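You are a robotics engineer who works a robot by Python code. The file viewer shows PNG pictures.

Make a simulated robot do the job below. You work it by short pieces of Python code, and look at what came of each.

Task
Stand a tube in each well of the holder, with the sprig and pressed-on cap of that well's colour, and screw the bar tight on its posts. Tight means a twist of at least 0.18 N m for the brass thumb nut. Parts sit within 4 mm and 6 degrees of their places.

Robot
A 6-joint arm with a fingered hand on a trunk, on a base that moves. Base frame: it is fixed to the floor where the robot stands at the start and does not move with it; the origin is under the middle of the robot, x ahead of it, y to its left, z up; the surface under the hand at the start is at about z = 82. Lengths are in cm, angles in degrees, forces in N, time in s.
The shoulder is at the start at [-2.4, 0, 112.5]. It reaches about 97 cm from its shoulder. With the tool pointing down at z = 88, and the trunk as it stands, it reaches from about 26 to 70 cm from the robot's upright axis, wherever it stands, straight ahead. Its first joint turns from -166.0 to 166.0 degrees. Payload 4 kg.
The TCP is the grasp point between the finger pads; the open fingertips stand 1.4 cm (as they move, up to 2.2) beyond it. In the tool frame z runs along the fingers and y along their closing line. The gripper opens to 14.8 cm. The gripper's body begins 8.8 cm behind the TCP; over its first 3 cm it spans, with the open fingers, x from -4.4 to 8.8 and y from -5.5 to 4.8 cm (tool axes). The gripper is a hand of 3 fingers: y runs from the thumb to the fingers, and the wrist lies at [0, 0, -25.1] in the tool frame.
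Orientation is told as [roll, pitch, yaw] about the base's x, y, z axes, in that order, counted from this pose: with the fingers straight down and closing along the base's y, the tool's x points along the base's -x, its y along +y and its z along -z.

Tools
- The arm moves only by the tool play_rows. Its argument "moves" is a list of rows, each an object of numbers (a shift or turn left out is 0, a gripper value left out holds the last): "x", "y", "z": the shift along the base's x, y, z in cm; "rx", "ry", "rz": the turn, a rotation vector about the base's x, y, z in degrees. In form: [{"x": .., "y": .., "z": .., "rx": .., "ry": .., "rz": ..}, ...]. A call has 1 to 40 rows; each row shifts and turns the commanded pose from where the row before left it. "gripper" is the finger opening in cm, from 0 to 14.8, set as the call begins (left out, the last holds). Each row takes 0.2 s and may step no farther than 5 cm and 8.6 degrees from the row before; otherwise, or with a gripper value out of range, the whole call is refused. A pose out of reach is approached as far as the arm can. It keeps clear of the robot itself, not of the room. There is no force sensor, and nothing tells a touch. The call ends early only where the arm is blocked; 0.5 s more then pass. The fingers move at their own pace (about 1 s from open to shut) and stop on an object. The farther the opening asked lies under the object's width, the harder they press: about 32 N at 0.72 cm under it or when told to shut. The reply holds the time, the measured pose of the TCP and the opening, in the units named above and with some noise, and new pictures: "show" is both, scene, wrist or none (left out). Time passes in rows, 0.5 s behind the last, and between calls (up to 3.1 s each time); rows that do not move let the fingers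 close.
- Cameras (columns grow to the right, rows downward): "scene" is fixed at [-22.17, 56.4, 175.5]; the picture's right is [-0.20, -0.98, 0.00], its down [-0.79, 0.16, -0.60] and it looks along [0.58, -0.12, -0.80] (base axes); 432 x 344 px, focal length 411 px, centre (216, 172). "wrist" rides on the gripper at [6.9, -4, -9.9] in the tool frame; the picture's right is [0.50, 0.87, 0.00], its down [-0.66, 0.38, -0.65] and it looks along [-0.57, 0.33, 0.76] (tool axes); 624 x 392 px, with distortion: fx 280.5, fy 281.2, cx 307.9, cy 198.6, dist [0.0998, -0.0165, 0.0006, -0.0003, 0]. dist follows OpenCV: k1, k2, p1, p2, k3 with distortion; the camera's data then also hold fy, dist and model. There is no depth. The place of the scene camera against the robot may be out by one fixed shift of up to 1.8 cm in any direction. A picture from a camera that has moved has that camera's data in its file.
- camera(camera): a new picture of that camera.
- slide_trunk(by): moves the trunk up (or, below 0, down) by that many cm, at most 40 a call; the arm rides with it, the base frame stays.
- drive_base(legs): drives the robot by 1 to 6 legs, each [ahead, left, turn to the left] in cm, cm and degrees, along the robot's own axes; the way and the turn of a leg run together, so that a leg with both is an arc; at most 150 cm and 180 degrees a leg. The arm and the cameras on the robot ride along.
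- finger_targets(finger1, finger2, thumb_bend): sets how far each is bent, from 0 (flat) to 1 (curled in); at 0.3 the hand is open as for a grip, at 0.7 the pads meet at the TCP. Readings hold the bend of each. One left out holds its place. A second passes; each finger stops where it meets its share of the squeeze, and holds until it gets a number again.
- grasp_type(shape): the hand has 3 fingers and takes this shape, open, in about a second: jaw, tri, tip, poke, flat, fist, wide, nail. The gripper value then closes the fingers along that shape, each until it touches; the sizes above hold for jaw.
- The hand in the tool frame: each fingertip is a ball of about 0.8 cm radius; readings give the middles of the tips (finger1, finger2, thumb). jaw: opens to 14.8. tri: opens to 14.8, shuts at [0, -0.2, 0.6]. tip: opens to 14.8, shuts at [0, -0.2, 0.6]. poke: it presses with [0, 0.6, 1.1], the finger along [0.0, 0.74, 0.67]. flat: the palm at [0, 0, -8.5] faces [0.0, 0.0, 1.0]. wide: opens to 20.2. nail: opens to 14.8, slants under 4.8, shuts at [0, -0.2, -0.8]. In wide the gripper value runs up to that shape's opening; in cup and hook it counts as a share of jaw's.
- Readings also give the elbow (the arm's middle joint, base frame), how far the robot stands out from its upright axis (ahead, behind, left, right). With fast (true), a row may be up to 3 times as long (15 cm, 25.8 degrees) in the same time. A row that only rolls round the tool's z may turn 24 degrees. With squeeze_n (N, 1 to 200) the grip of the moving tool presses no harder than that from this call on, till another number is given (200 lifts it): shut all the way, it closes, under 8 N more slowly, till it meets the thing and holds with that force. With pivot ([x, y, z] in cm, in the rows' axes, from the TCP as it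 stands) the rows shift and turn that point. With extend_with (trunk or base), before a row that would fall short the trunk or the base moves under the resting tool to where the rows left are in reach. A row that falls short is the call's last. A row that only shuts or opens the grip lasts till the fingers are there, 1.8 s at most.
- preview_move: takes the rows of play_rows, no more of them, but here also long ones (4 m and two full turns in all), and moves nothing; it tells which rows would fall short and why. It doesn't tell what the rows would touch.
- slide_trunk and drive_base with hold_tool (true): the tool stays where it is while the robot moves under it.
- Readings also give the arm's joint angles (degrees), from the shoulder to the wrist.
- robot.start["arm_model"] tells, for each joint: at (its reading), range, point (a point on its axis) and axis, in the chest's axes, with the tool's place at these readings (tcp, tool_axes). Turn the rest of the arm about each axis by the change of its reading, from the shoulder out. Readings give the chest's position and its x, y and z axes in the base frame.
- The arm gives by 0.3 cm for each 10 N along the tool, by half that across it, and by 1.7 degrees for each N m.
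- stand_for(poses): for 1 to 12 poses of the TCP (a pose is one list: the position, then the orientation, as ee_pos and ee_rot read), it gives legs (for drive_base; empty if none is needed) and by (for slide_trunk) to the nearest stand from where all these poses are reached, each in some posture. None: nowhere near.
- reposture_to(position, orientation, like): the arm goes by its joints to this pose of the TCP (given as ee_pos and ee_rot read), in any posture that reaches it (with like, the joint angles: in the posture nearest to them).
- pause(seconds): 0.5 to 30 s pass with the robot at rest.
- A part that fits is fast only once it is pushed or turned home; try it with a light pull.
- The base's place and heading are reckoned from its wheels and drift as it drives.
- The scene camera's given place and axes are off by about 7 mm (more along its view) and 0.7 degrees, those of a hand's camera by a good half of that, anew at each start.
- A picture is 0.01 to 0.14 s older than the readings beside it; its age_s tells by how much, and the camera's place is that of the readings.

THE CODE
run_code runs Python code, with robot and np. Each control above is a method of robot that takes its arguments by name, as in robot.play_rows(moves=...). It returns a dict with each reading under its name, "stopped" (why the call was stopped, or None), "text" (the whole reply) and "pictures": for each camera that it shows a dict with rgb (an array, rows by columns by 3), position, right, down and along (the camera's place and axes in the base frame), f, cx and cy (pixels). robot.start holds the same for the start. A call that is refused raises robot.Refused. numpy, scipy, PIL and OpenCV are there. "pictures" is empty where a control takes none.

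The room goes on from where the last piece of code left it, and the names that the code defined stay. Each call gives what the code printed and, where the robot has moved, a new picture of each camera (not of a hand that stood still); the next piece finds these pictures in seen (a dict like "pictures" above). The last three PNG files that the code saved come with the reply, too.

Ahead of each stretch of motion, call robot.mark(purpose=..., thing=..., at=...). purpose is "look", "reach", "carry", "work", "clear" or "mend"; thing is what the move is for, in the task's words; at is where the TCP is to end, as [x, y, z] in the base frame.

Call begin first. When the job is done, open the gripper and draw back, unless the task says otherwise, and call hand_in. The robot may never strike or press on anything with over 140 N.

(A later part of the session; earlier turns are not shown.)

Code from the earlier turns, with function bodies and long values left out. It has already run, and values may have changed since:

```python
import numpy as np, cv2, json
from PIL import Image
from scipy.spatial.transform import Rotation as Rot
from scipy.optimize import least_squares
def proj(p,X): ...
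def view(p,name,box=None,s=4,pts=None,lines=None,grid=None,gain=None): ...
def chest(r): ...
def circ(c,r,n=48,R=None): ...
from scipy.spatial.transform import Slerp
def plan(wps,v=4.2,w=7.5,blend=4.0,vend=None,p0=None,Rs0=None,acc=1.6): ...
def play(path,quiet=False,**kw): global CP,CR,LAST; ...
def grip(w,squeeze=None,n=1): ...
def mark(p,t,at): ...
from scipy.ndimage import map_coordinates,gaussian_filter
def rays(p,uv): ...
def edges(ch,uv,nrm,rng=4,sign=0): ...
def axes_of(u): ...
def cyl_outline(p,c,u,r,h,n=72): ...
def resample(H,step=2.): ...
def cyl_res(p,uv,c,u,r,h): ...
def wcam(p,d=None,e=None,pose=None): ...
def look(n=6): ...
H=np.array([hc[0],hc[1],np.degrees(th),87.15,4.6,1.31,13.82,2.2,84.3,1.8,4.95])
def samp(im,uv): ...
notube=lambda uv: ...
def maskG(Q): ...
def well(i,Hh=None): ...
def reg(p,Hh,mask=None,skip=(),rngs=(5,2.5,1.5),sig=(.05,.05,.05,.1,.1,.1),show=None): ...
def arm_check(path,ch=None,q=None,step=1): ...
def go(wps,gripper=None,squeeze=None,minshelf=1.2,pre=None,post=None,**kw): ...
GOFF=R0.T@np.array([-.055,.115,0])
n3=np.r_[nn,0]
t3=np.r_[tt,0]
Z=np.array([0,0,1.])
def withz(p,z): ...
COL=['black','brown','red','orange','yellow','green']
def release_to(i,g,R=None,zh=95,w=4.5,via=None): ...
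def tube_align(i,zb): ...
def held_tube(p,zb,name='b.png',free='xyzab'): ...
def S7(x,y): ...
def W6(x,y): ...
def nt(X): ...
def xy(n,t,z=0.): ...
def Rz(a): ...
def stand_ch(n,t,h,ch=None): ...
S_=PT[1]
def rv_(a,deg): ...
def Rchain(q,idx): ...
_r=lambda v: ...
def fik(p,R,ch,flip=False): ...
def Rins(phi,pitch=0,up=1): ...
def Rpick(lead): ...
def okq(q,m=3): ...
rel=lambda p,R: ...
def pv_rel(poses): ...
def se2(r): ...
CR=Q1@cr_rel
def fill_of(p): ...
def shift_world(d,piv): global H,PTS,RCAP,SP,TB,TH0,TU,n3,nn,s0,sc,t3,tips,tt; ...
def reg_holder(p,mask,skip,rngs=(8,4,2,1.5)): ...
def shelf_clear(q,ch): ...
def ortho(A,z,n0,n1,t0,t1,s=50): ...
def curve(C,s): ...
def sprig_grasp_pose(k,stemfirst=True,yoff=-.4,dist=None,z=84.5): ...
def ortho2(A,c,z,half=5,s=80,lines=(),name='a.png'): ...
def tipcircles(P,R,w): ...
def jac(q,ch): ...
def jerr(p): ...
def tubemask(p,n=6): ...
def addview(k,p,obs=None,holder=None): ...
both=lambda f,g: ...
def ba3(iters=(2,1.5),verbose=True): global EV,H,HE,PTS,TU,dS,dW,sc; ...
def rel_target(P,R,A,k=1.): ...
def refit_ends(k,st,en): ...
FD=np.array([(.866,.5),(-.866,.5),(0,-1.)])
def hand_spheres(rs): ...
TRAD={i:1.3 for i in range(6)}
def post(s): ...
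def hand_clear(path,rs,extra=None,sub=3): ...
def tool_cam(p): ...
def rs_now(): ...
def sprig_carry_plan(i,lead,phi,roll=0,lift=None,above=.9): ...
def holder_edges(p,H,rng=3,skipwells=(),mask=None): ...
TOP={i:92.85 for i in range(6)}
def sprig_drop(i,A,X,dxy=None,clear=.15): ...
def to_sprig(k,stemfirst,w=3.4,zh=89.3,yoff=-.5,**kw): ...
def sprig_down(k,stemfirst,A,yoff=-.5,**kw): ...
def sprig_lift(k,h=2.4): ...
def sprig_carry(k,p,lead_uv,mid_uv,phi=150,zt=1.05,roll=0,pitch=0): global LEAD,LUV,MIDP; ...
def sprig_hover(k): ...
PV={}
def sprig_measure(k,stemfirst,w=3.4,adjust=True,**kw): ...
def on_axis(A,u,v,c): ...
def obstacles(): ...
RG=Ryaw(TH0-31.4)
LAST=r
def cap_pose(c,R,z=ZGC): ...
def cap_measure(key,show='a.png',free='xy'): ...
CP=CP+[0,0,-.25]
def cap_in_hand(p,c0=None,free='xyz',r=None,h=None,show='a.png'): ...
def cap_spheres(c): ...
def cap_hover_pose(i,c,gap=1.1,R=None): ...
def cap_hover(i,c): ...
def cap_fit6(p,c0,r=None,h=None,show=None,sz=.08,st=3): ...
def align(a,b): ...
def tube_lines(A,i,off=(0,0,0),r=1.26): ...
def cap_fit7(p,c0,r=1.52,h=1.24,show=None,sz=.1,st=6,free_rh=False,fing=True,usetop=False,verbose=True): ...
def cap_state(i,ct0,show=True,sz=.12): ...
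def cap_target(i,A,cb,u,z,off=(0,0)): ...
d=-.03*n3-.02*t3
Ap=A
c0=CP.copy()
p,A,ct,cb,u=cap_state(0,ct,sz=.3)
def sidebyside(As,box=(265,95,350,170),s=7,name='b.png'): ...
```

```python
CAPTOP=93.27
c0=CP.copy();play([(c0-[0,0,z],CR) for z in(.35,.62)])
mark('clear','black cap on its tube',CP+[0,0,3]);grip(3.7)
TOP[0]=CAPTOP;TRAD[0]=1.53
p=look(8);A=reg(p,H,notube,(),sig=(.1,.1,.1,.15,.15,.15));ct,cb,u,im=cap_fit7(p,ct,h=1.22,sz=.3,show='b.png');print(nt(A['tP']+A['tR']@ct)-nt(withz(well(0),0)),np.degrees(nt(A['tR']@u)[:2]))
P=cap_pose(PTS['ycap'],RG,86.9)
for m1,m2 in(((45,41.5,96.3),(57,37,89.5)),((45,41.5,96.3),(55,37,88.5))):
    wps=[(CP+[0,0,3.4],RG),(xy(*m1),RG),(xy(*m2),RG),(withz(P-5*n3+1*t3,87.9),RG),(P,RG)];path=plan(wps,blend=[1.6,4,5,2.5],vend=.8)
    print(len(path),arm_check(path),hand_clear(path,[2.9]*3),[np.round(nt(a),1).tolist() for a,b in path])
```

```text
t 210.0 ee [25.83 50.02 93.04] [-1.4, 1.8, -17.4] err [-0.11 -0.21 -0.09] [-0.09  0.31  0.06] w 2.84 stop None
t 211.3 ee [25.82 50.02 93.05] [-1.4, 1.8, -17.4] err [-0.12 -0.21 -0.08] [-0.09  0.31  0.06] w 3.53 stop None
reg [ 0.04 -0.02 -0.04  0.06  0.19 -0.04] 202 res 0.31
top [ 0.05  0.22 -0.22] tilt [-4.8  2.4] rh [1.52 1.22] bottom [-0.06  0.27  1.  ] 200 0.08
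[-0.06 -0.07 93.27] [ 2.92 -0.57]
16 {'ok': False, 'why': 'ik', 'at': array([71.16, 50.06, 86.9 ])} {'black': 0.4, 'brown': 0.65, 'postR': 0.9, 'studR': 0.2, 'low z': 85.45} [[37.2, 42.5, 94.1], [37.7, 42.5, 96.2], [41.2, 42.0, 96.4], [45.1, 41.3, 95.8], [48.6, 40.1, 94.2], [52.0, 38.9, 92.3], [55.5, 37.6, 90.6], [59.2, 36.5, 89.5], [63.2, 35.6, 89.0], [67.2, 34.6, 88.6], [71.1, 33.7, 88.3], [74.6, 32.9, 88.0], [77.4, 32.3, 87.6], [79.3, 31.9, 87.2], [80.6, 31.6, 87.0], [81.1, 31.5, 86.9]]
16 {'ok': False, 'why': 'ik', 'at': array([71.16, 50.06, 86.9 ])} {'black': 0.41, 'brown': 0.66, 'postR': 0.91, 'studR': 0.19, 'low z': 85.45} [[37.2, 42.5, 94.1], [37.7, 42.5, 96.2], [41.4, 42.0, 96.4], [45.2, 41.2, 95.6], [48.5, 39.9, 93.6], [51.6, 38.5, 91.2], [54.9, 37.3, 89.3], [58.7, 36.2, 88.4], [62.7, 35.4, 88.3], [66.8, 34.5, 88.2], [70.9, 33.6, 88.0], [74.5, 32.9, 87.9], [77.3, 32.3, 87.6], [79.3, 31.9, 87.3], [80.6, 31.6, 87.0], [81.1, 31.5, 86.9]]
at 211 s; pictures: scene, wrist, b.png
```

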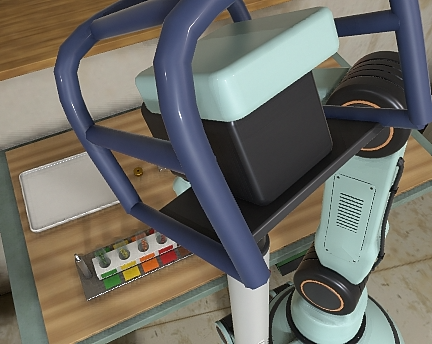

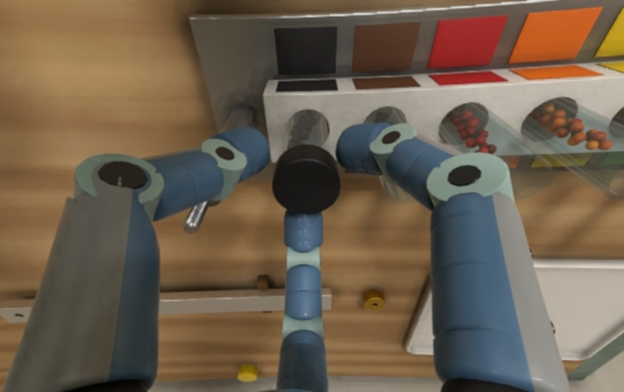

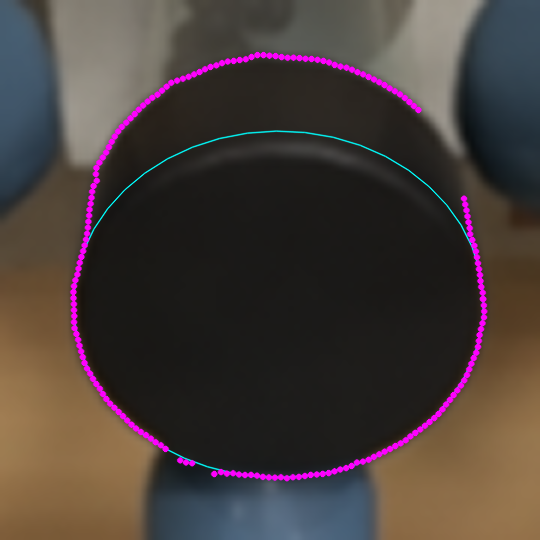

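```python
PV['kd']=p
At=tool_cam(p);uv_=A['tR'].T@-Z
for rng in(2,):
    Q,N=resample(cyl_outline(At,ct,u,1.52,1.22),1.0);E,s_=edges(p['rgb'].astype(float),Q,N,rng);E=E[s_>4]
for zt in(93.2,93.27,93.35):
    s=least_squares(lambda y:cyl_res(A,E,np.r_[y[:2],zt],-Z,y[2],y[3]),np.r_[well(0)[:2],1.5,1.2],loss='cauchy',f_scale=.2,x_scale=.1);print(zt,nt(np.r_[s.x[:2],0])-nt(withz(well(0),0)),s.x[2:],np.median(np.abs(s.fun)))
ch=chest(LAST);sh=ch[0]+ch[1]@S_;print(nt(sh))
def lean(R,c,deg):
    d=withz(c-sh,0);d/=np.linalg.norm(d);return Rot.from_rotvec(np.radians(deg)*np.cross(d,Z)).as_matrix()@R
for key in('ycap','rcap'):
  for deg in(0,1,2,3,4):
    R=lean(RG,PTS[key],deg);o=[]
    for z in(84.9,86.6):
        q=fik(withz(PTS[key],z),R,ch);o.append(None if q is None else (q[3].round(1),shelf_clear(q,ch).round(1)))
    print(key,deg,o,np.round(nt(R[:,2]),3))
```

```text
93.2 [ 0.05 -0.07  0.  ] [1.53 1.3 ] 0.09425186021549346
93.27 [ 0.   -0.07  0.  ] [1.52 1.29] 0.0942518521662778
93.35 [-0.06 -0.07  0.  ] [1.5  1.28] 0.09425183709371511
[  9.34  26.74 102.46]
ycap 0 [(np.float64(17.2), np.float64(6.8)), None] [ 0.  0. -1.]
ycap 1 [(np.float64(25.7), np.float64(5.3)), (np.float64(22.7), np.float64(4.7))] [ 0.02  0.   -1.  ]
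ycap 2 [(np.float64(30.6), np.float64(4.5)), (np.float64(28.5), np.float64(3.7))] [ 0.04  0.   -1.  ]
ycap 3 [(np.float64(34.5), np.float64(3.9)), (np.float64(32.8), np.float64(3.1))] [ 0.05  0.   -1.  ]
ycap 4 [(np.float64(37.8), np.float64(3.4)), (np.float64(36.4), np.float64(2.6))] [ 0.07  0.01 -1.  ]
rcap 0 [(np.float64(19.4), np.float64(7.6)), None] [ 0.  0. -1.]
rcap 1 [(np.float64(26.6), np.float64(6.9)), (np.float64(23.9), np.float64(5.8))] [ 0.01 -0.01 -1.  ]
rcap 2 [(np.float64(31.3), np.float64(6.5)), (np.float64(29.3), np.float64(5.3))] [ 0.03 -0.02 -1.  ]
rcap 3 [(np.float64(35.1), np.float64(6.2)), (np.float64(33.5), np.float64(5.0))] [ 0.04 -0.03 -1.  ]
rcap 4 [(np.float64(38.4), np.float64(6.0)), (np.float64(36.9), np.float64(4.8))] [ 0.06 -0.04 -1.  ]
at 211 s; pictures: none, as the robot has not moved
```

```python
CAPR,CAPH=1.52,1.29
def cap_world(p,A,c0,free='xy',r=None,h=None,show='a.png'):
    """upright cylinder fit, colour-edge based"""
    ch=p['rgb'].astype(float);x=np.r_[c0,r or CAPR,h or CAPH];idx=['xyzrh'.index(k) for k in free];At=tool_cam(p)
    for rng in(7,3,1.5):
        Q,N=resample(cyl_outline(A,x[:3],-Z,x[3],x[4]),1.0);E,s_=edges(ch,Q,N,rng);ok=s_>3
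        co=samp(ch,E+2.5*N);ci=samp(ch,E-2*N);ok&=~(co[:,2]>co[:,0]+5)&~(ci[:,2]>ci[:,0]+10)|False;E=E[ok]
        def f(y):
            z=x.copy();z[idx]=y;return cyl_res(A,E,z[:3],-Z,z[3],z[4])
        s=least_squares(f,x[idx],loss='cauchy',f_scale=.3,x_scale=.1);x[idx]=s.x
    u=proj(A,x[:3])[0]
    if show:view(A,show,(u[0]-55,u[1]-55,u[0]+55,u[1]+50),7,pts=E,lines=[proj(A,circ(x[:3],x[3]))],grid=10)
    print('cap',np.round(nt(x[:3]),2),x[3:],len(E),np.median(np.abs(s.fun)).round(2),'in tool',np.round(A['tR'].T@(x[:3]-A['tP']),2));return x
RY=lean(RG,PTS['ycap'],1.5);P=cap_pose(PTS['ycap'],RY,86.7)
wps=[(CP+[0,0,3.6]+.15*t3,RG),(xy(45,42,96.5),RG),(xy(57,37,89.5),RG),(withz(P-5*n3+1*t3,87.9),RY),(P,RY)];path=plan(wps,blend=[1.4,4,5,2.5],vend=.8)
print(len(path),arm_check(path),hand_clear(path,[2.85]*3))
mark('reach','yellow cap',withz(P,84.95));go(wps,blend=[1.4,4,5,2.5],vend=.8,gripper=4.1)
p=look();A=wcam(p);x=cap_world(p,A,PTS['ycap'],'xyz')
```

```text
16 {'ok': True, 'shelf': np.float64(-0.47382129210341706), 'qmin': array([-29.95, -10.67,   0.  ,  26.09,  -6.72,  48.94, -54.76]), 'qmax': array([ -0.87,  59.23,   0.  , 131.35,  -0.17,  82.37, -21.97]), 'qend': array([ -0.87,  59.23,   0.  ,  26.09,  -0.17,  82.37, -54.76]), 'dq': np.float64(11.05909890065849)} {'black': 0.35, 'brown': 0.65, 'postR': 0.94, 'studR': 0.53, 'low z': 85.21}
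{'ok': True, 'shelf': np.float64(-0.47382129210341706), 'qmin': array([-29.95, -10.67,   0.  ,  26.09,  -6.72,  48.94, -54.76]), 'qmax': array([ -0.87,  59.23,   0.  , 131.35,  -0.17,  82.37, -21.97]), 'qend': array([ -0.87,  59.23,   0.  ,  26.09,  -0.17,  82.37, -54.76]), 'dq': np.float64(11.05909890065849)}
Traceback (most recent call last):
  File "code128", line 17, in <module>
    mark('reach','yellow cap',withz(P,84.95));go(wps,blend=[1.4,4,5,2.5],vend=.8,gripper=4.1)
                                              ~~^^^^^^^^^^^^^^^^^^^^^^^^^^^^^^^^^^^^^^^^^^^^^
  File "code28", line 22, in go
    if not c['ok'] or c['shelf']<minshelf: print(c); raise RuntimeError('arm')
                                                     ^^^^^^^^^^^^^^^^^^^^^^^^^
RuntimeError: arm
at 211 s; pictures: scene, wrist
```

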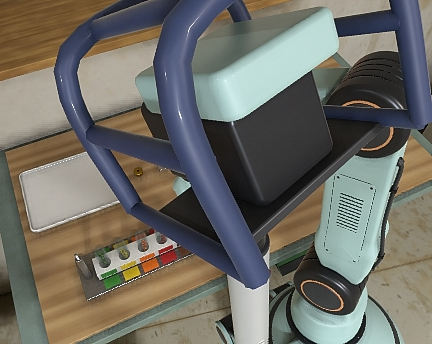

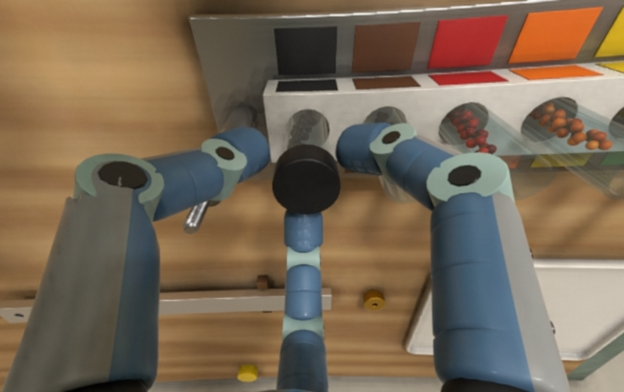

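```python
for z in(85.6,86.3,87,88):
  for side in(0,15,25):
    R=Rot.from_rotvec(np.radians(side)*n3).as_matrix()@RG
    print(z,side,[None if (q:=fik(xy(n_,33,z),R,ch)) is None else float(shelf_clear(q,ch).round(1)) for n_ in range(60,81,2)])
```

```text
85.6 0 [5.7, 4.5, 3.5, 2.6, 1.9, 1.4, 1.0, 1.0, 1.2, 2.2, 4.0]
85.6 15 [6.0, 4.9, 4.0, 3.0, 2.3, 1.7, 1.4, 1.3, 1.6, 2.4, 4.0]
85.6 25 [6.7, 5.6, 4.6, 3.8, 3.1, 2.5, 2.3, 2.1, 2.6, 3.2, 4.8]
86.3 0 [5.3, 4.1, 3.1, 2.3, 1.4, 1.1, 0.6, 0.7, 0.8, 1.8, 3.7]
86.3 15 [5.7, 4.5, 3.6, 2.6, 1.9, 1.4, 1.0, 1.0, 1.2, 2.0, 3.6]
86.3 25 [6.4, 5.3, 4.3, 3.4, 2.8, 2.1, 2.0, 1.8, 2.1, 2.9, 4.5]
87 0 [4.8, 3.8, 2.7, 1.9, 1.1, 0.6, 0.2, 0.2, 0.4, 1.4, 3.4]
87 15 [5.3, 4.2, 3.1, 2.3, 1.5, 1.1, 0.6, 0.7, 0.8, 1.7, 3.3]
87 25 [6.1, 4.9, 4.0, 3.0, 2.4, 1.8, 1.5, 1.4, 1.7, 2.5, 4.2]
88 0 [4.2, 3.1, 2.2, 1.2, 0.6, -0.1, -0.3, -0.5, -0.1, 0.8, 3.0]
88 15 [4.7, 3.7, 2.6, 1.7, 1.0, 0.4, 0.0, -0.0, 0.2, 1.0, 2.8]
88 25 [5.6, 4.4, 3.4, 2.6, 1.8, 1.3, 0.9, 1.0, 1.1, 2.0, 3.7]
at 211 s; pictures: none, as the robot has not moved
```

```python
RB=lambda d:lean(RG,PTS['ycap'],-d)
YW=[(xy(57,37,89.3),RB(3)),(xy(63,35.5,87.3),RB(12)),(xy(67,34.5,86.4),RB(17)),(xy(74,33,86.5),RB(10))]
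wps=[(CP+[0,0,3.6]+.15*t3,RG),(xy(45,42,96.5),RG)]+YW+[(P,RY)];path=plan(wps,blend=[1.4,4,4,3,3,3],vend=.8)
print(len(path),arm_check(path),hand_clear(path,[2.85]*3))
for a,b in path[5:]:print(np.round(nt(a),1),shelf_clear(fik(a,b,ch),ch).round(1),[np.round(nt(a+b@(2.85*np.r_[d[:2],0]+[0,0,.6]))[[0,2]]-[0,.85],1).tolist() for d in FD])
```

```text
16 {'ok': True, 'shelf': np.float64(1.1511624135806757), 'qmin': array([-29.94, -10.68,   0.  ,  26.09,  -6.72,  48.96, -54.76]), 'qmax': array([ -0.87,  59.23,   0.  , 131.34,   0.14,  84.06, -21.99]), 'qend': array([ -0.87,  59.23,   0.  ,  26.09,  -0.17,  82.37, -54.76]), 'dq': np.float64(16.91203249024312)} {'black': 0.36, 'brown': 0.65, 'postR': 0.94, 'studR': 0.52, 'low z': 84.35}
[52.  39.1 92.3] 6.5 [[50.6, 90.9], [54.8, 90.8], [50.5, 90.9]]
[55.4 37.7 90.3] 5.0 [[54.0, 88.9], [58.2, 88.7], [53.8, 88.9]]
[59.  36.5 88.7] 3.0 [[57.5, 87.3], [61.7, 86.9], [57.4, 87.4]]
[62.8 35.5 87.4] 1.2 [[61.3, 86.2], [65.5, 85.4], [61.2, 86.3]]
[66.7 34.6 86.5] 1.2 [[65.3, 85.4], [69.3, 84.3], [65.2, 85.6]]
[70.8 33.7 86.5] 1.4 [[69.3, 85.3], [73.4, 84.4], [69.2, 85.4]]
[74.4 32.9 86.5] 2.1 [[72.9, 85.3], [77.1, 84.6], [72.8, 85.3]]
[77.2 32.3 86.6] 2.6 [[75.8, 85.2], [80.0, 84.9], [75.7, 85.3]]
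[79.3 31.9 86.6] 3.2 [[77.9, 85.2], [82.1, 85.1], [77.8, 85.2]]
[80.6 31.6 86.7] 3.8 [[79.2, 85.2], [83.4, 85.3], [79.1, 85.2]]
[81.1 31.5 86.7] 4.1 [[79.7, 85.2], [84.0, 85.3], [79.6, 85.2]]
at 211 s; pictures: none, as the robot has not moved
```

```python
YW=[(xy(57,37,89.1),RB(3)),(xy(63,35.5,87.1),RB(13)),(xy(67,34.5,86.3),RB(18)),(xy(74.5,33,87.1),RB(9))]
P=cap_pose(PTS['ycap'],RY,87.0)
wps=[(CP+[0,0,3.6]+.15*t3,RG),(xy(45,42,96.5),RG)]+YW+[(P,RY)]
mark('reach','yellow cap',withz(P,84.95));go(wps,blend=[1.4,4,4,3,3,3],vend=.8,gripper=4.1,minshelf=1.0)
p=look();A=wcam(p);x=cap_world(p,A,PTS['ycap'],'xyz')
```

```text
t 214.9 ee [71.06 50.   86.77] [0.5, -1.3, -17.7] err [-0.1  -0.06 -0.23] [-0.37  0.04 -0.18] w 4.03 stop None
cap [81.09 31.75 84.64] [1.52 1.29] 190 0.08 in tool [0.16 0.23 2.16]
at 215 s; pictures: scene, wrist, a.png
```

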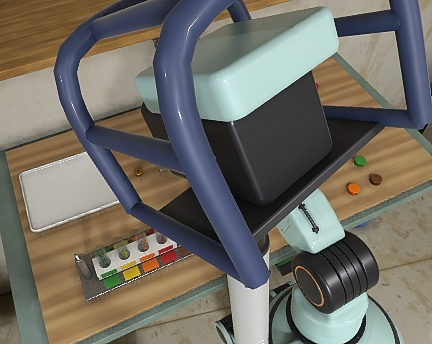

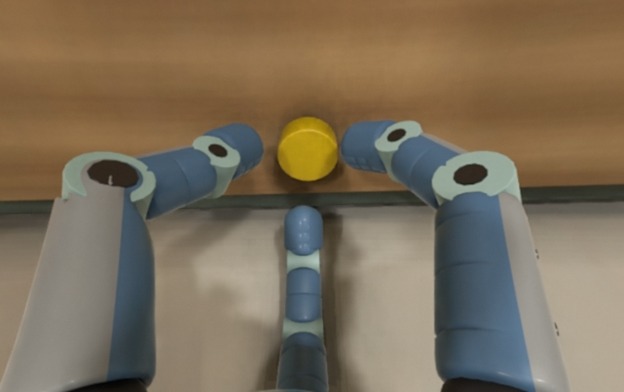

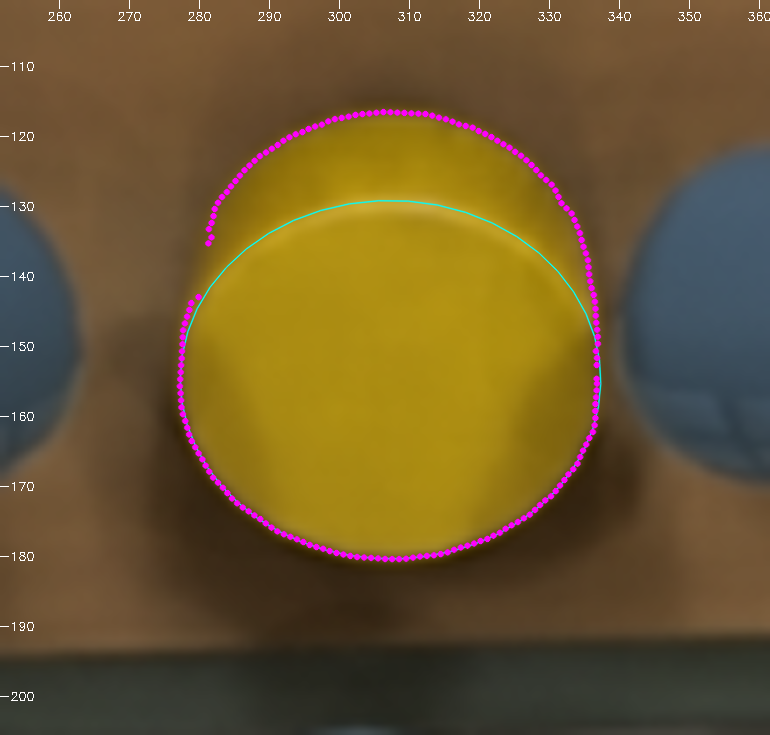

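```python
CT0=np.array([.1,.17,.13])
def cap_pick(key,A,x,R=None):
    R=CR if R is None else R
    T=CP+(x[:3]-A['tR']@CT0-A['tP']);print('down',T-CP)
    go([(withz(T,T[2]+1.0),R),(T,R)],v=1.6,acc=.8,vend=.3,blend=.5,minshelf=1)
    p=look();A=wcam(p);x=cap_world(p,A,x[:3],'xyz',show='b.png');c=A['tR'].T@(x[:3]-A['tP'])
    if not(-.08<c[2]<.3 and np.linalg.norm(c[:2]-CT0[:2])<.4):print('check height');return None
    r=grip(0,squeeze=25,n=2);p=look();ct,cb,u,im=cap_fit7(p,np.r_[CT0[:2],c[2]],h=CAPH,sz=.1,show='a.png');print('level would be',np.degrees(A['tR'].T@-Z)[:2]);return ct,cb,u
res=cap_pick('ycap',A,x)
```

```text
down [ 0.01  0.08 -2.03]
t 216.0 ee [71.31 50.08 84.79] [0.6, -1.3, -17.7] err [ 0.14 -0.05 -0.17] [-0.28  0.01 -0.18] w 4.02 stop None
cap [81.09 31.69 84.57] [1.52 1.29] 217 0.11 in tool [0.2  0.16 0.19]
t 217.2 ee [71.3  50.07 84.74] [0.5, -1.2, -17.8] err [ 0.13 -0.06 -0.22] [-0.34  0.13 -0.28] w 2.77 stop None
top [-0.08  0.1   0.03] tilt [ 3.2 -2.3] rh [1.52 1.29] bottom [-0.    0.05  1.32] 123 0.07
level would be [ 1.26 -0.6 ]
at 217 s; pictures: scene, wrist, b.png, a.png
```

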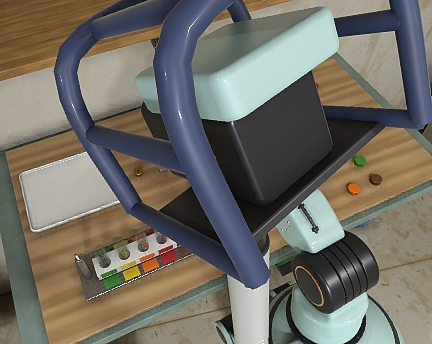

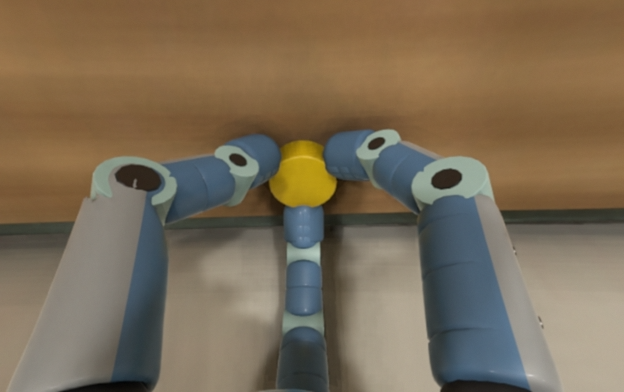

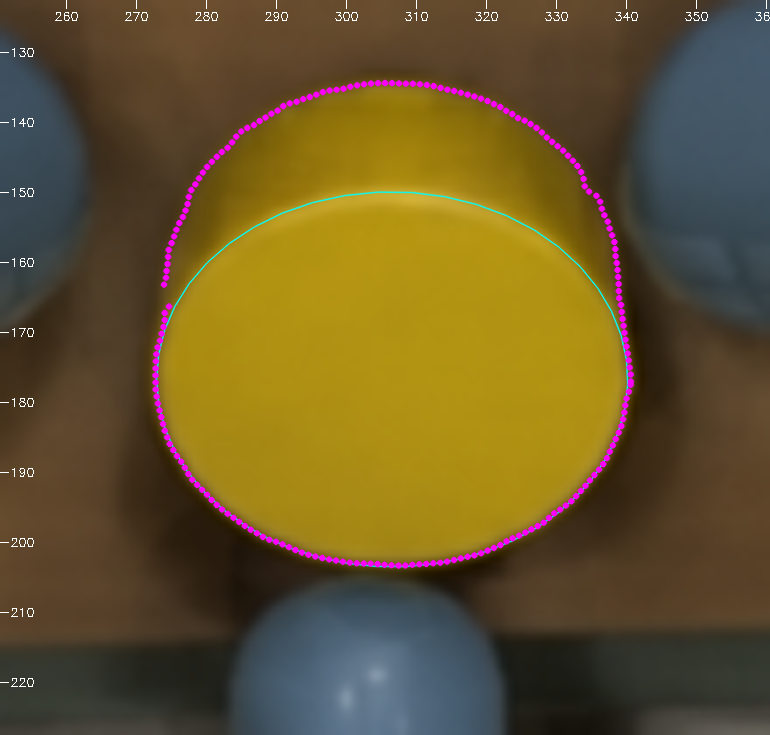

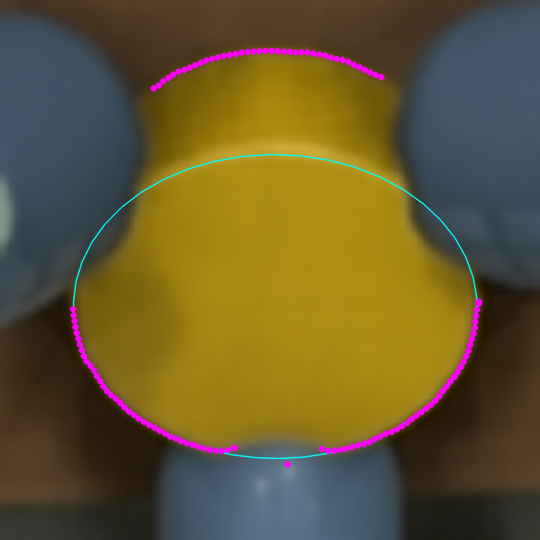

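```python
def cap_fit8(p,c0,r=None,h=None,show=None,sz=.1,st=6,verbose=True,RH=1.47):
    r=r or CAPR;h=h or CAPH;At=tool_cam(p);ch=p['rgb'].astype(float);lum=ch.mean(2);x=np.r_[c0,0,0]
    ax=lambda x:np.array([np.radians(x[3]),np.radians(x[4]),1])/np.sqrt(1+np.radians(x[3])**2+np.radians(x[4])**2)
    def toprad(y,uv):
        d=rays(At,uv);a=ax(y);t=((y[:3]-At['position'])@a)/(d@a);return np.linalg.norm(At['position']+d*t[:,None]-y[:3],axis=1)
    tips=[proj(At,np.array(f))[0] for f in p['read']['fingertips']]
    for rng in(5,2.5,1.5):
        Q,N=resample(cyl_outline(At,x[:3],ax(x),r,h),1.0);E,s_=edges(ch,Q,N,rng);fm=s_>4
        for u in tips[::2]:fm&=np.linalg.norm(E-u,axis=1)>23
        fm&=~((np.abs(E[:,0]-tips[1][0])<21)&(E[:,1]>tips[1][1]-22));E=E[fm]
        C=proj(At,circ(x[:3],RH,120,axes_of(ax(x))));u0=proj(At,x[:3])[0];C=C[(C[:,1]<u0[1])&(np.abs(C[:,0]-u0[0])<15)]
        tt_=np.arange(-rng-1,rng+1.01,.25);G=np.array([gaussian_filter(map_coordinates(lum,[c[1]+tt_,c[0]+0*tt_],order=3),2)-.5*(map_coordinates(lum,[c[1]+tt_-2.5,c[0]+0*tt_],order=1)+map_coordinates(lum,[c[1]+tt_+2.5,c[0]+0*tt_],order=1)) for c in C])
        k=G.argmax(1);ok=(G.max(1)>1.5)&(k>0)&(k<len(tt_)-1);Hh=(C+np.c_[0*k,tt_[k]])[ok]
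        s=least_squares(lambda y:np.r_[cyl_res(At,E,y[:3],ax(y),r,h)/.5,(toprad(y,Hh)-RH)*18/.8 if len(Hh) else [],(y[2]-c0[2])/sz,y[3:5]/st],x,loss='soft_l1',x_scale=.1);x=s.x
    if verbose:print('top',np.round(x[:3],2),'tilt',np.round(x[3:5],1),'bottom',np.round(x[:3]+ax(x)*h,2),len(E),len(Hh),np.median(np.abs(cyl_res(At,E,x[:3],ax(x),r,h))).round(2),(np.median(toprad(x,Hh)) if len(Hh) else np.nan))
    u=proj(At,x[:3])[0];im=view(At,show,(u[0]-45,u[1]-52,u[0]+45,u[1]+38),6,pts=np.r_[E,Hh],lines=[proj(At,circ(x[:3],r,R=axes_of(ax(x))))])
    return x[:3],x[:3]+ax(x)*h,ax(x),im[:534,:534]
cap_fit8(PV['kd'],np.array([.05,.2,-.2]));print('true',np.degrees(wcam(PV['kd'])['tR'].T@-Z)[:2])
cap_fit8(p,np.array([.16,.23,2.16]));print('true',np.degrees(A['tR'].T@-Z)[:2])
for k in('kh1','ks1','ks3'):cap_fit8(PV[k],np.array([.05,.2,-.15]))
pg=look();ct,cb,u,im=cap_fit8(pg,np.array([.1,.15,.15]),show='a.png')
```

```text
top [-0.01  0.25 -0.19] tilt [-2.8  1.3] bottom [-0.08  0.28  1.09] 161 17 0.1 1.4700856554105484
true [-1.81  1.35]
top [0.15 0.22 2.18] tilt [1.1 0.7] bottom [0.18 0.24 3.47] 173 19 0.07 1.471510612103187
true [ 1.21 -0.46]
top [0.08 0.28 0.01] tilt [-4.3 -3.8] bottom [-0.02  0.19  1.29] 93 17 0.1 1.4691769799244905
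top [-0.04  0.22 -0.19] tilt [-0.6  3.1] bottom [-0.05  0.29  1.09] 98 17 0.08 1.4704767274316342
top [-0.02  0.22 -0.25] tilt [-0.1  4.7] bottom [-0.03  0.33  1.03] 99 17 0.06 1.472171448227548
top [-0.07  0.1   0.07] tilt [ 0.2 -0.8] bottom [-0.06  0.09  1.36] 93 17 0.07 1.4689643106595704
at 217 s; pictures: a.png
```

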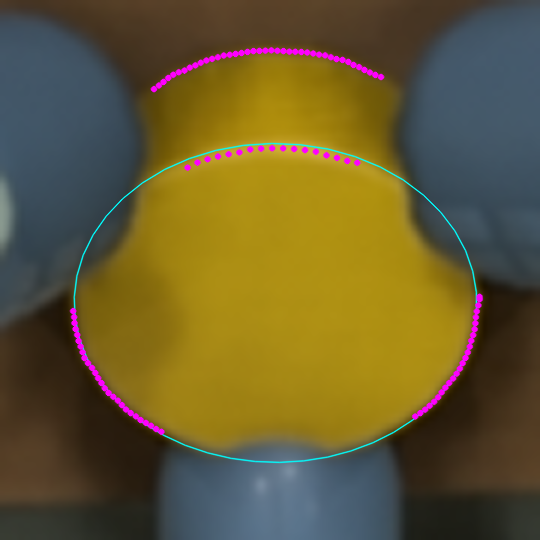

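```python
def cap_state(i,ct0,show=True,sz=.12):
    p=look(8);ct,cb,u,im=cap_fit8(p,ct0,sz=sz,verbose=False);A=reg(p,H,notube,(),sig=(.1,.1,.1,.15,.15,.15));top=withz(well(i),92.85)
    print('in hand',np.round(ct,2),np.round(np.degrees(u[:2]),1),'| top',nt(A['tP']+A['tR']@ct)-nt(top),'bottom',nt(A['tP']+A['tR']@cb)-nt(top),'axis',np.degrees(nt(A['tR']@u)[:2]),'tool z',A['tP'][2].round(2),'cmd',CP[2].round(2))
    if show:
        o=cyl_outline(A,withz(well(i),87.15),[0,0,1],1.26,5.7)
        a=view(A,None,(255,85,360,220),6,lines=[np.r_[o,o[:1]]],grid=10,gain=1)
        Image.fromarray(np.hstack([a,np.pad(im,((0,a.shape[0]-im.shape[0]),(0,0),(0,0)))])).save('a.png')
    return p,A,ct,cb,u
def cap_carry(i,ct,cb,u,pre,blend,minshelf=1.0,side=3.5*n3):
    R=align(RG@u,-Z)@RG;Ph=withz(well(i),92.85+.55)-R@cb+[0,0,.15]
    wps=pre+[(Ph+[0,0,2.7]+side,R),(Ph,R)];bl=blend+[2.0];path=plan(wps,blend=bl,vend=.7)
    hc=hand_clear(path,rs_now(),cap_spheres(ct));print(len(path),arm_check(path).get('shelf'),hc);assert min(hc.values())>.25
    mark('carry',COL[i]+' cap onto its tube',Ph-[0,0,1.5]);go(wps,blend=bl,vend=.7,minshelf=minshelf)
    return cap_state(i,ct)
pre=[(CP+[0,0,1.5]-.8*n3,RY),(xy(74,34,86.3),RB(10)),(xy(67,36,86.3),RB(18)),(xy(63,37.5,87.3),RB(13)),(xy(56,42,89.8),RB(3))]
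p,A,ct,cb,u=cap_carry(4,ct,cb,u,pre,[1.2,3,3,3,4],side=3.5*n3-1.5*t3)
```

```text
18 1.1254078722822367 {'orange': 1.46, 'yellow': 0.74, 'green': 1.49, 'low z': 84.36}
t 221.1 ee [21.44 67.92 94.7 ] [0.7, -0.1, -17.4] err [-0.07 -0.23 -0.2 ] [-0.03  0.11  0.11] w 2.76 stop None
reg [ 0.02 -0.06 -0.03 -0.04  0.17 -0.07] 294 res 0.27
in hand [-0.13  0.14  0.13] [ 0.7 -0.1] | top [ 0.05 -0.21  1.76] bottom [ 0.04 -0.19  0.47] axis [-0.45  0.91] tool z 94.74 cmd 94.9
at 221 s; pictures: scene, wrist, a.png
```

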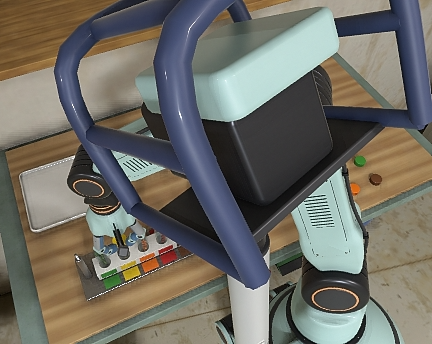

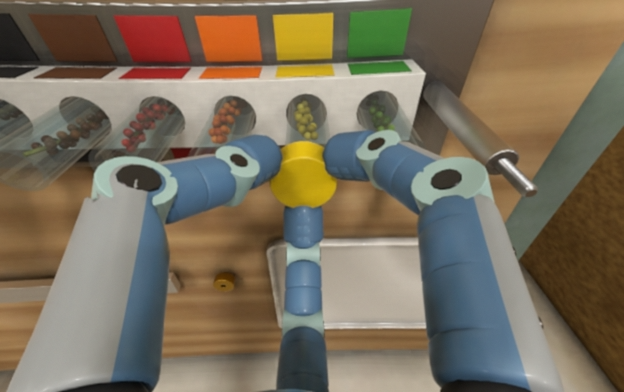

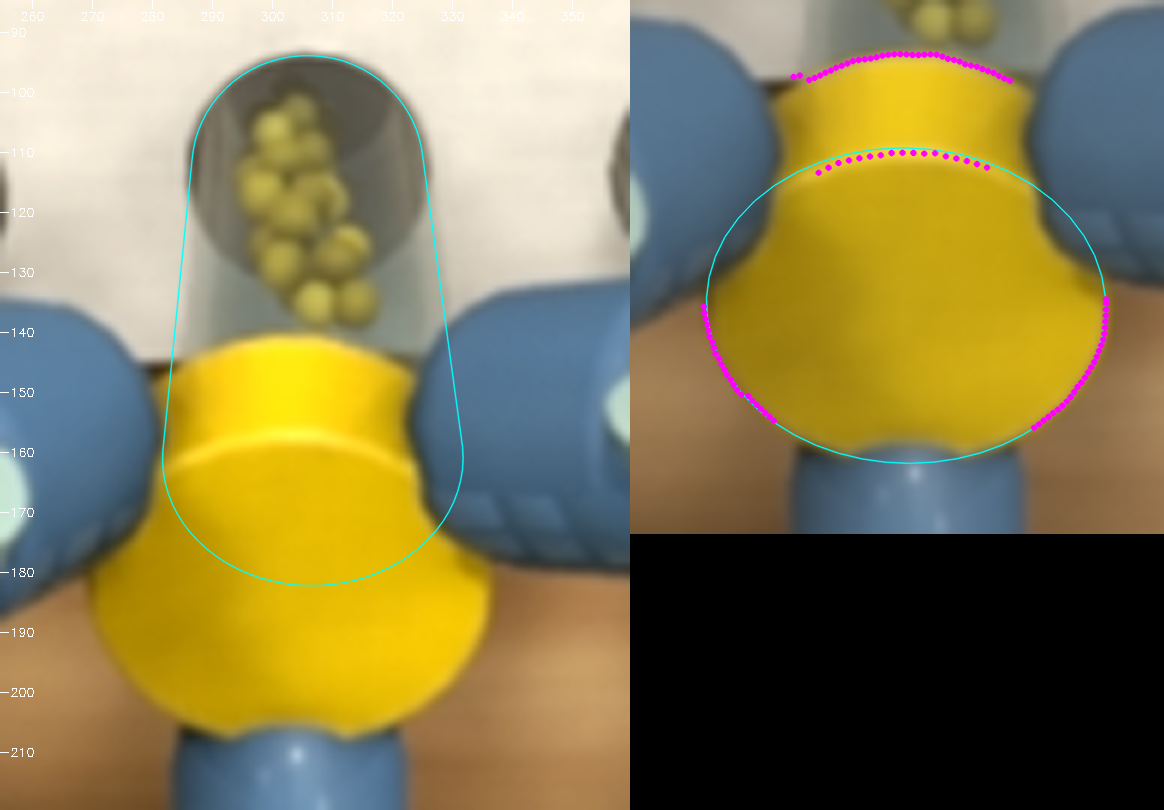

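```python
def cap_off(i,A,cb):return withz(well(i),92.85)+.02*n3+.01*t3-(A['tP']+A['tR']@cb)
def cap_centre(i,A,cb,u,gap=.17,gain=1.):
    Q=align(A['tR']@u,-Z)
    if np.degrees(Rot.from_matrix(Q).magnitude())<1.6:Q=np.eye(3)
    Rn=Q@A['tR'];Pn=withz(well(i),92.85+gap)+.02*n3+.01*t3-Rn@cb;T=CP+(Pn-A['tP'])*[gain,gain,1];sl=Slerp([0,1],Rot.from_matrix([CR,Q@CR]))
    play([((CP+T)/2,sl(.5).as_matrix()),(T,Q@CR)])
def cap_slide(i,A,cb,depth=.45):
    d=cap_off(i,A,cb);c0=CP.copy();dz=d[2]-depth;d=withz(d,0)
    mark('work',COL[i]+' cap pressed on its tube',CP-[0,0,1.2])
    play([(c0+d+[0,0,min(0,dz+depth+.12)],CR),(c0+d+[0,0,dz*.55],CR),(c0+d+[0,0,dz],CR)])
cap_centre(4,A,cb,u);p,A,ct,cb,u=cap_state(4,ct)
d=cap_off(4,A,cb);print(d)
if np.linalg.norm(d[:2])<.1:
    cap_slide(4,A,cb);p,A,ct,cb,u=cap_state(4,ct)
```

```text
t 222.0 ee [21.49 68.24 94.48] [0.7, 0.0, -17.4] err [ 0.04 -0.1  -0.13] [-0.    0.2   0.12] w 2.76 stop None
reg [ 0.   -0.01 -0.06 -0.06  0.16 -0.12] 290 res 0.29
in hand [-0.15  0.17  0.19] [ 0.3 -0.4] | top [0.1  0.1  1.43] bottom [0.09 0.11 0.14] axis [-0.35  0.42] tool z 94.46 cmd 94.61
[-0.05 -0.11 -0.14]
at 222 s; pictures: scene, wrist, a.png
```

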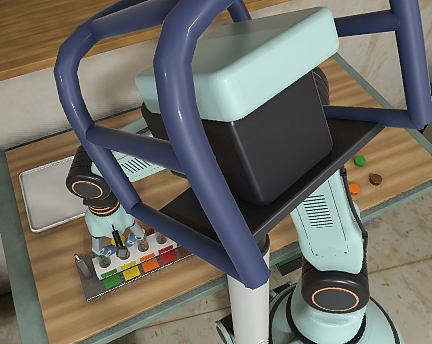

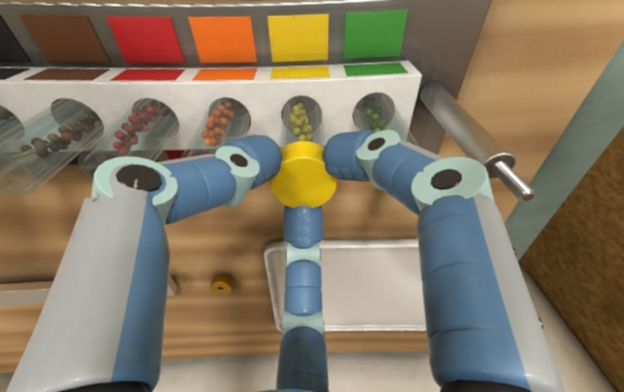

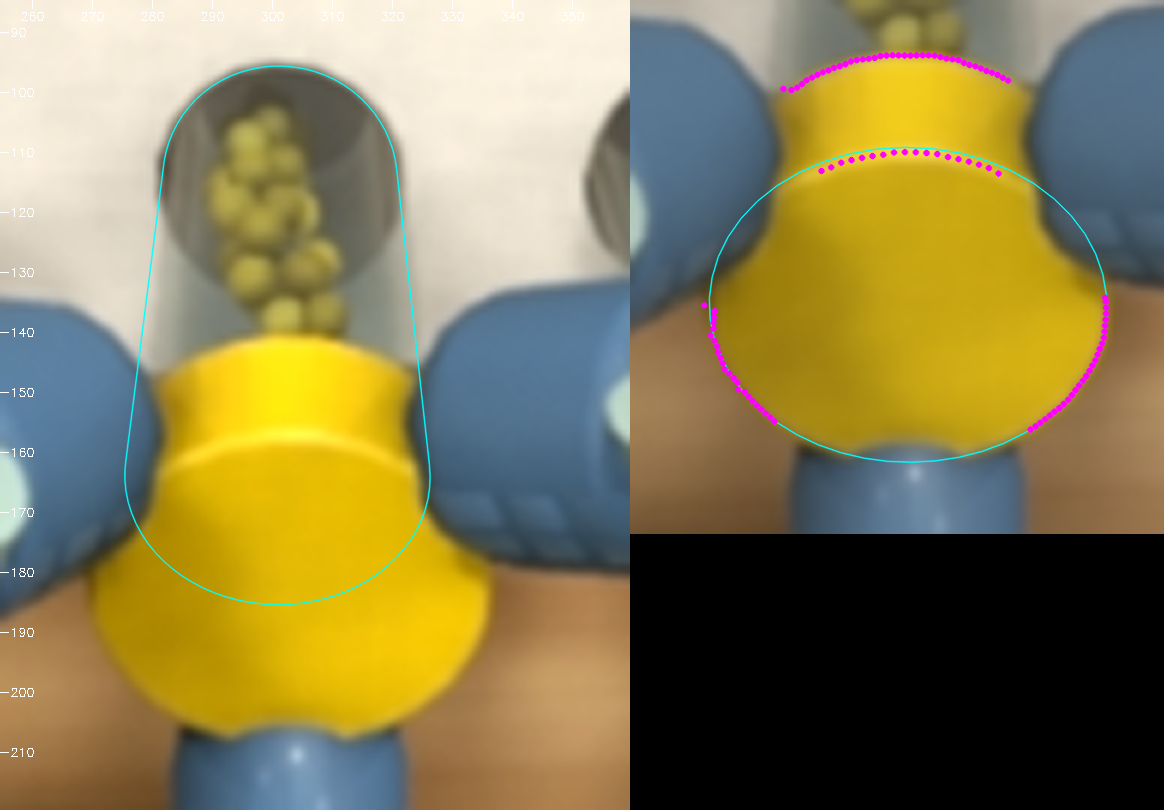

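```python
cb=cb+[.02,-.02,-.04];print(nt(cap_off(4,A,cb)))
cap_slide(4,A,cb);p,A,ct,cb,u=cap_state(4,ct)
```

```text
[-0.04 -0.09 -0.18]
t 222.8 ee [21.37 68.16 93.85] [0.8, 0.1, -17.5] err [-0.06 -0.08 -0.13] [0.12 0.27 0.02] w 2.77 stop None
reg [ 0.09  0.02 -0.04 -0.08  0.21 -0.06] 275 res 0.27
in hand [-0.14  0.19  0.17] [ 0.4 -0.6] | top [0.09 0.08 0.81] bottom [ 0.08  0.09 -0.48] axis [-0.58  0.36] tool z 93.83 cmd 93.98
at 223 s; pictures: scene, wrist, a.png
```

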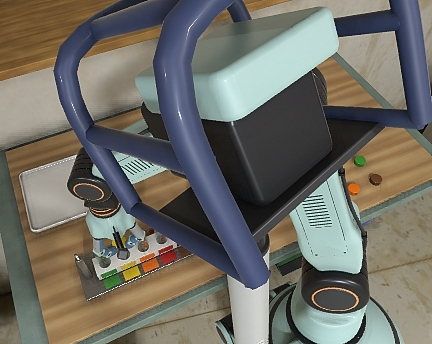

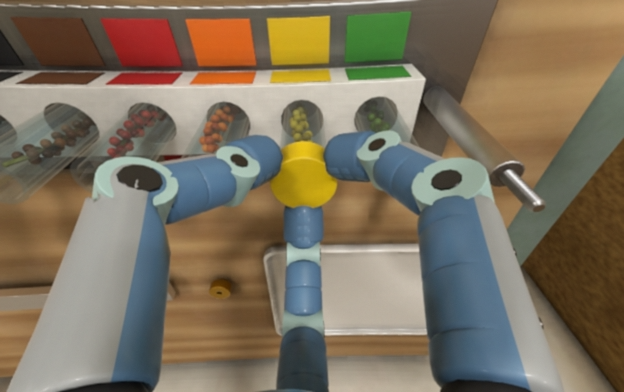

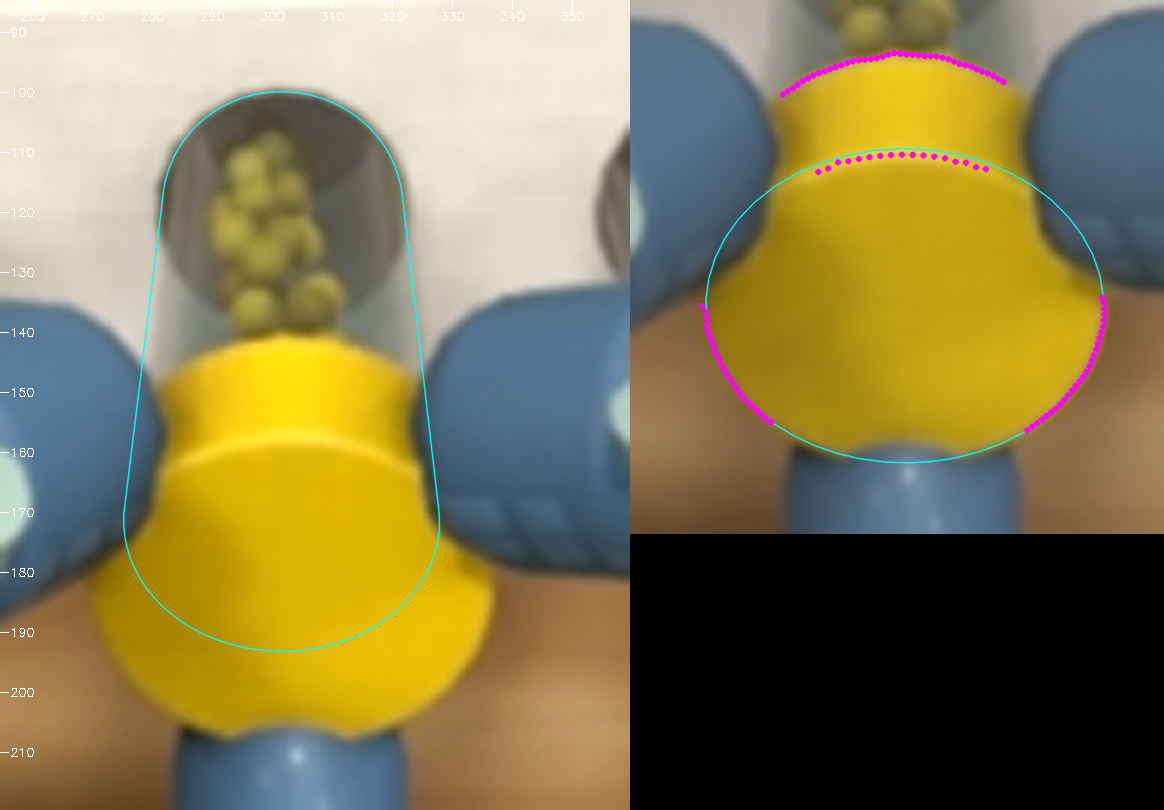

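```python
def cap_press(i,A,ct,over=.95):
    top=A['tP']+A['tR']@ct;dz=top[2]-CAPTOP+over;d=withz(well(i)-top,0)*.6;c0=CP.copy()
    play([(c0+d*min(1,2*f)-[0,0,dz*f],CR) for f in(.32,.64,.88,1)])
    p,Ap,ct,cb,u=cap_state(i,ct-[0,0,.15],sz=.3,show=False);z=(Ap['tP']+Ap['tR']@ct)[2];print('pressed top z',z.round(2))
    if z>CAPTOP+.17 or np.degrees(np.linalg.norm((Ap['tR']@u)[:2]))>4.5:print('NOT HOME');cap_state(i,ct,sz=.3);return Ap,None,ct
    c0=CP.copy();play([(c0+[0,0,z],CR) for z in(.6,1.1,1.4)])
    p,A,ct,cb,u=cap_state(i,ct+[0,0,.08],sz=.3,show=False);sidebyside([Ap,A],name='a.png');return Ap,A,ct
Ap,A,ct=cap_press(4,A,ct)
```

```text
t 223.9 ee [21.34 68.29 93.08] [0.9, 0.1, -17.3] err [-0.05  0.11  0.44] [0.22 0.24 0.22] w 2.73 stop None
reg [ 0.12  0.02  0.04 -0.02  0.32 -0.16] 258 res 0.33
in hand [-0.13  0.23 -0.18] [-1.  -1.4] | top [0.07 0.12 0.4 ] bottom [ 0.07  0.1  -0.89] axis [ 0.26 -0.87] tool z 93.06 cmd 92.64
pressed top z 93.25
t 224.7 ee [21.4  68.18 93.92] [0.8, 0.1, -17.4] err [ 0.01  0.   -0.12] [0.12 0.27 0.12] w 2.75 stop None
reg [ 0.04 -0.04 -0.06 -0.07  0.27 -0.11] 274 res 0.28
in hand [-0.14  0.22 -0.11] [-0.9 -1.5] | top [0.07 0.09 1.1 ] bottom [ 0.07  0.07 -0.19] axis [ 0.03 -1.05] tool z 93.83 cmd 94.04
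at 225 s; pictures: scene, wrist, a.png
```

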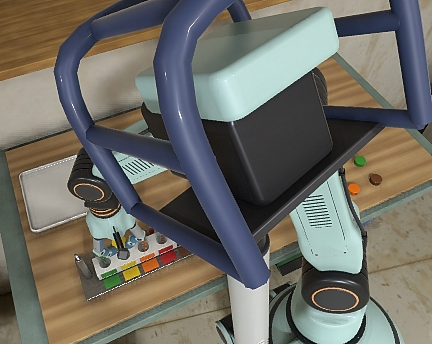

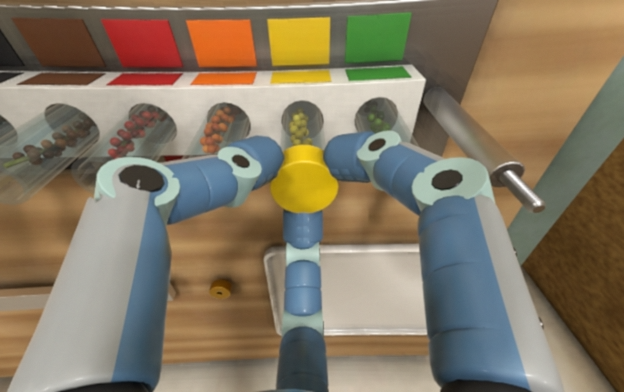

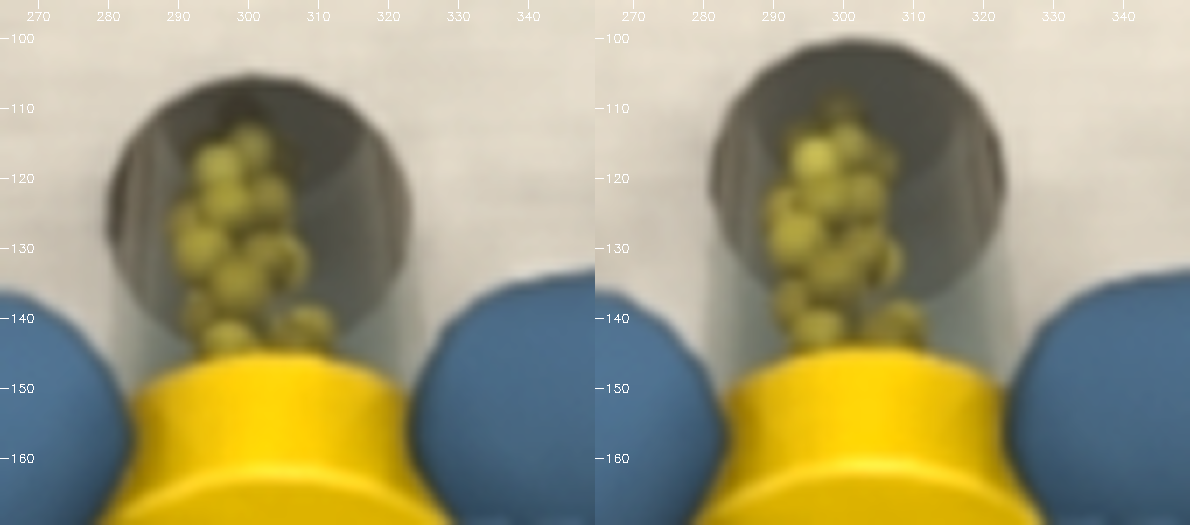

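```python
def cap_release(i,A,ct):
    dz=(A['tP']+A['tR']@ct)[2]-CAPTOP+.03;c0=CP.copy();play([(c0-[0,0,dz*f],CR) for f in(.55,1)])
    mark('clear',COL[i]+' cap on its tube',CP+[0,0,3]);grip(3.7);TOP[i]=CAPTOP;TRAD[i]=1.53
    p=look(6);A=reg(p,H,notube,(),sig=(.1,.1,.1,.15,.15,.15));ct,cb,u,im=cap_fit8(p,ct,sz=.3,show='b.png',verbose=False)
    print('released',nt(A['tP']+A['tR']@ct)-nt(withz(well(i),0)),np.degrees(nt(A['tR']@u)[:2]));PV['rel%d'%i]=p
    return withz(A['tP']+A['tR']@ct-A['tP']-A['tR']@GOFF,0)
def to_cap(key,name,mids,blend,R,d0,zh=87.0,minshelf=1.2):
    P=cap_pose(PTS[key],R,zh);wps=[(CP+[0,0,3.6]+d0*.7,RG)]+mids+[(P,R)];bl=[1.4]+blend;path=plan(wps,blend=bl,vend=.8)
    hc=hand_clear(path,[2.8]*3);print(len(path),arm_check(path).get('shelf'),hc);assert min(hc.values())>.08
    mark('reach',name,withz(P,84.8));go(wps,blend=bl,vend=.8,gripper=4.1,minshelf=minshelf)
    p=look();A=wcam(p);x=cap_world(p,A,PTS[key],'xyz');return p,A,x
d0=cap_release(4,A,ct)
RR=lean(RG,PTS['rcap'],1.5)
p,A,x=to_cap('rcap','red cap',[(xy(46,56,96.5),RG),(xy(56,14,90),RG),(xy(66,-8,88),RR)],[4,8,3],RR,d0)
```

```text
t 225.6 ee [21.48 67.99 93.16] [0.8, 0.1, -17.4] err [ 0.09 -0.19 -0.18] [0.12 0.27 0.12] w 2.79 stop None
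t 226.9 ee [21.48 67.98 93.14] [0.7, 0.1, -17.4] err [ 0.09 -0.2  -0.2 ] [0.03 0.3  0.12] w 3.65 stop None
reg [ 0.05 -0.04 -0.06 -0.04  0.36 -0.12] 253 res 0.3
released [ 0.   -0.05 93.29] [ 0.09 -1.16]
25 2.6891744411135035 {'orange': 0.85, 'yellow': 0.33, 'green': 0.75, 'low z': 85.49}
t 232.4 ee [70.37  3.86 86.91] [0.1, -1.2, -17.3] err [ 0.03 -0.04 -0.09] [0.24 0.24 0.22] w 4.17 stop None
cap [ 69.19 -12.93  84.57] [1.52 1.29] 198 0.12 in tool [0.2  0.13 2.34]
at 232 s; pictures: scene, wrist, b.png, a.png
```

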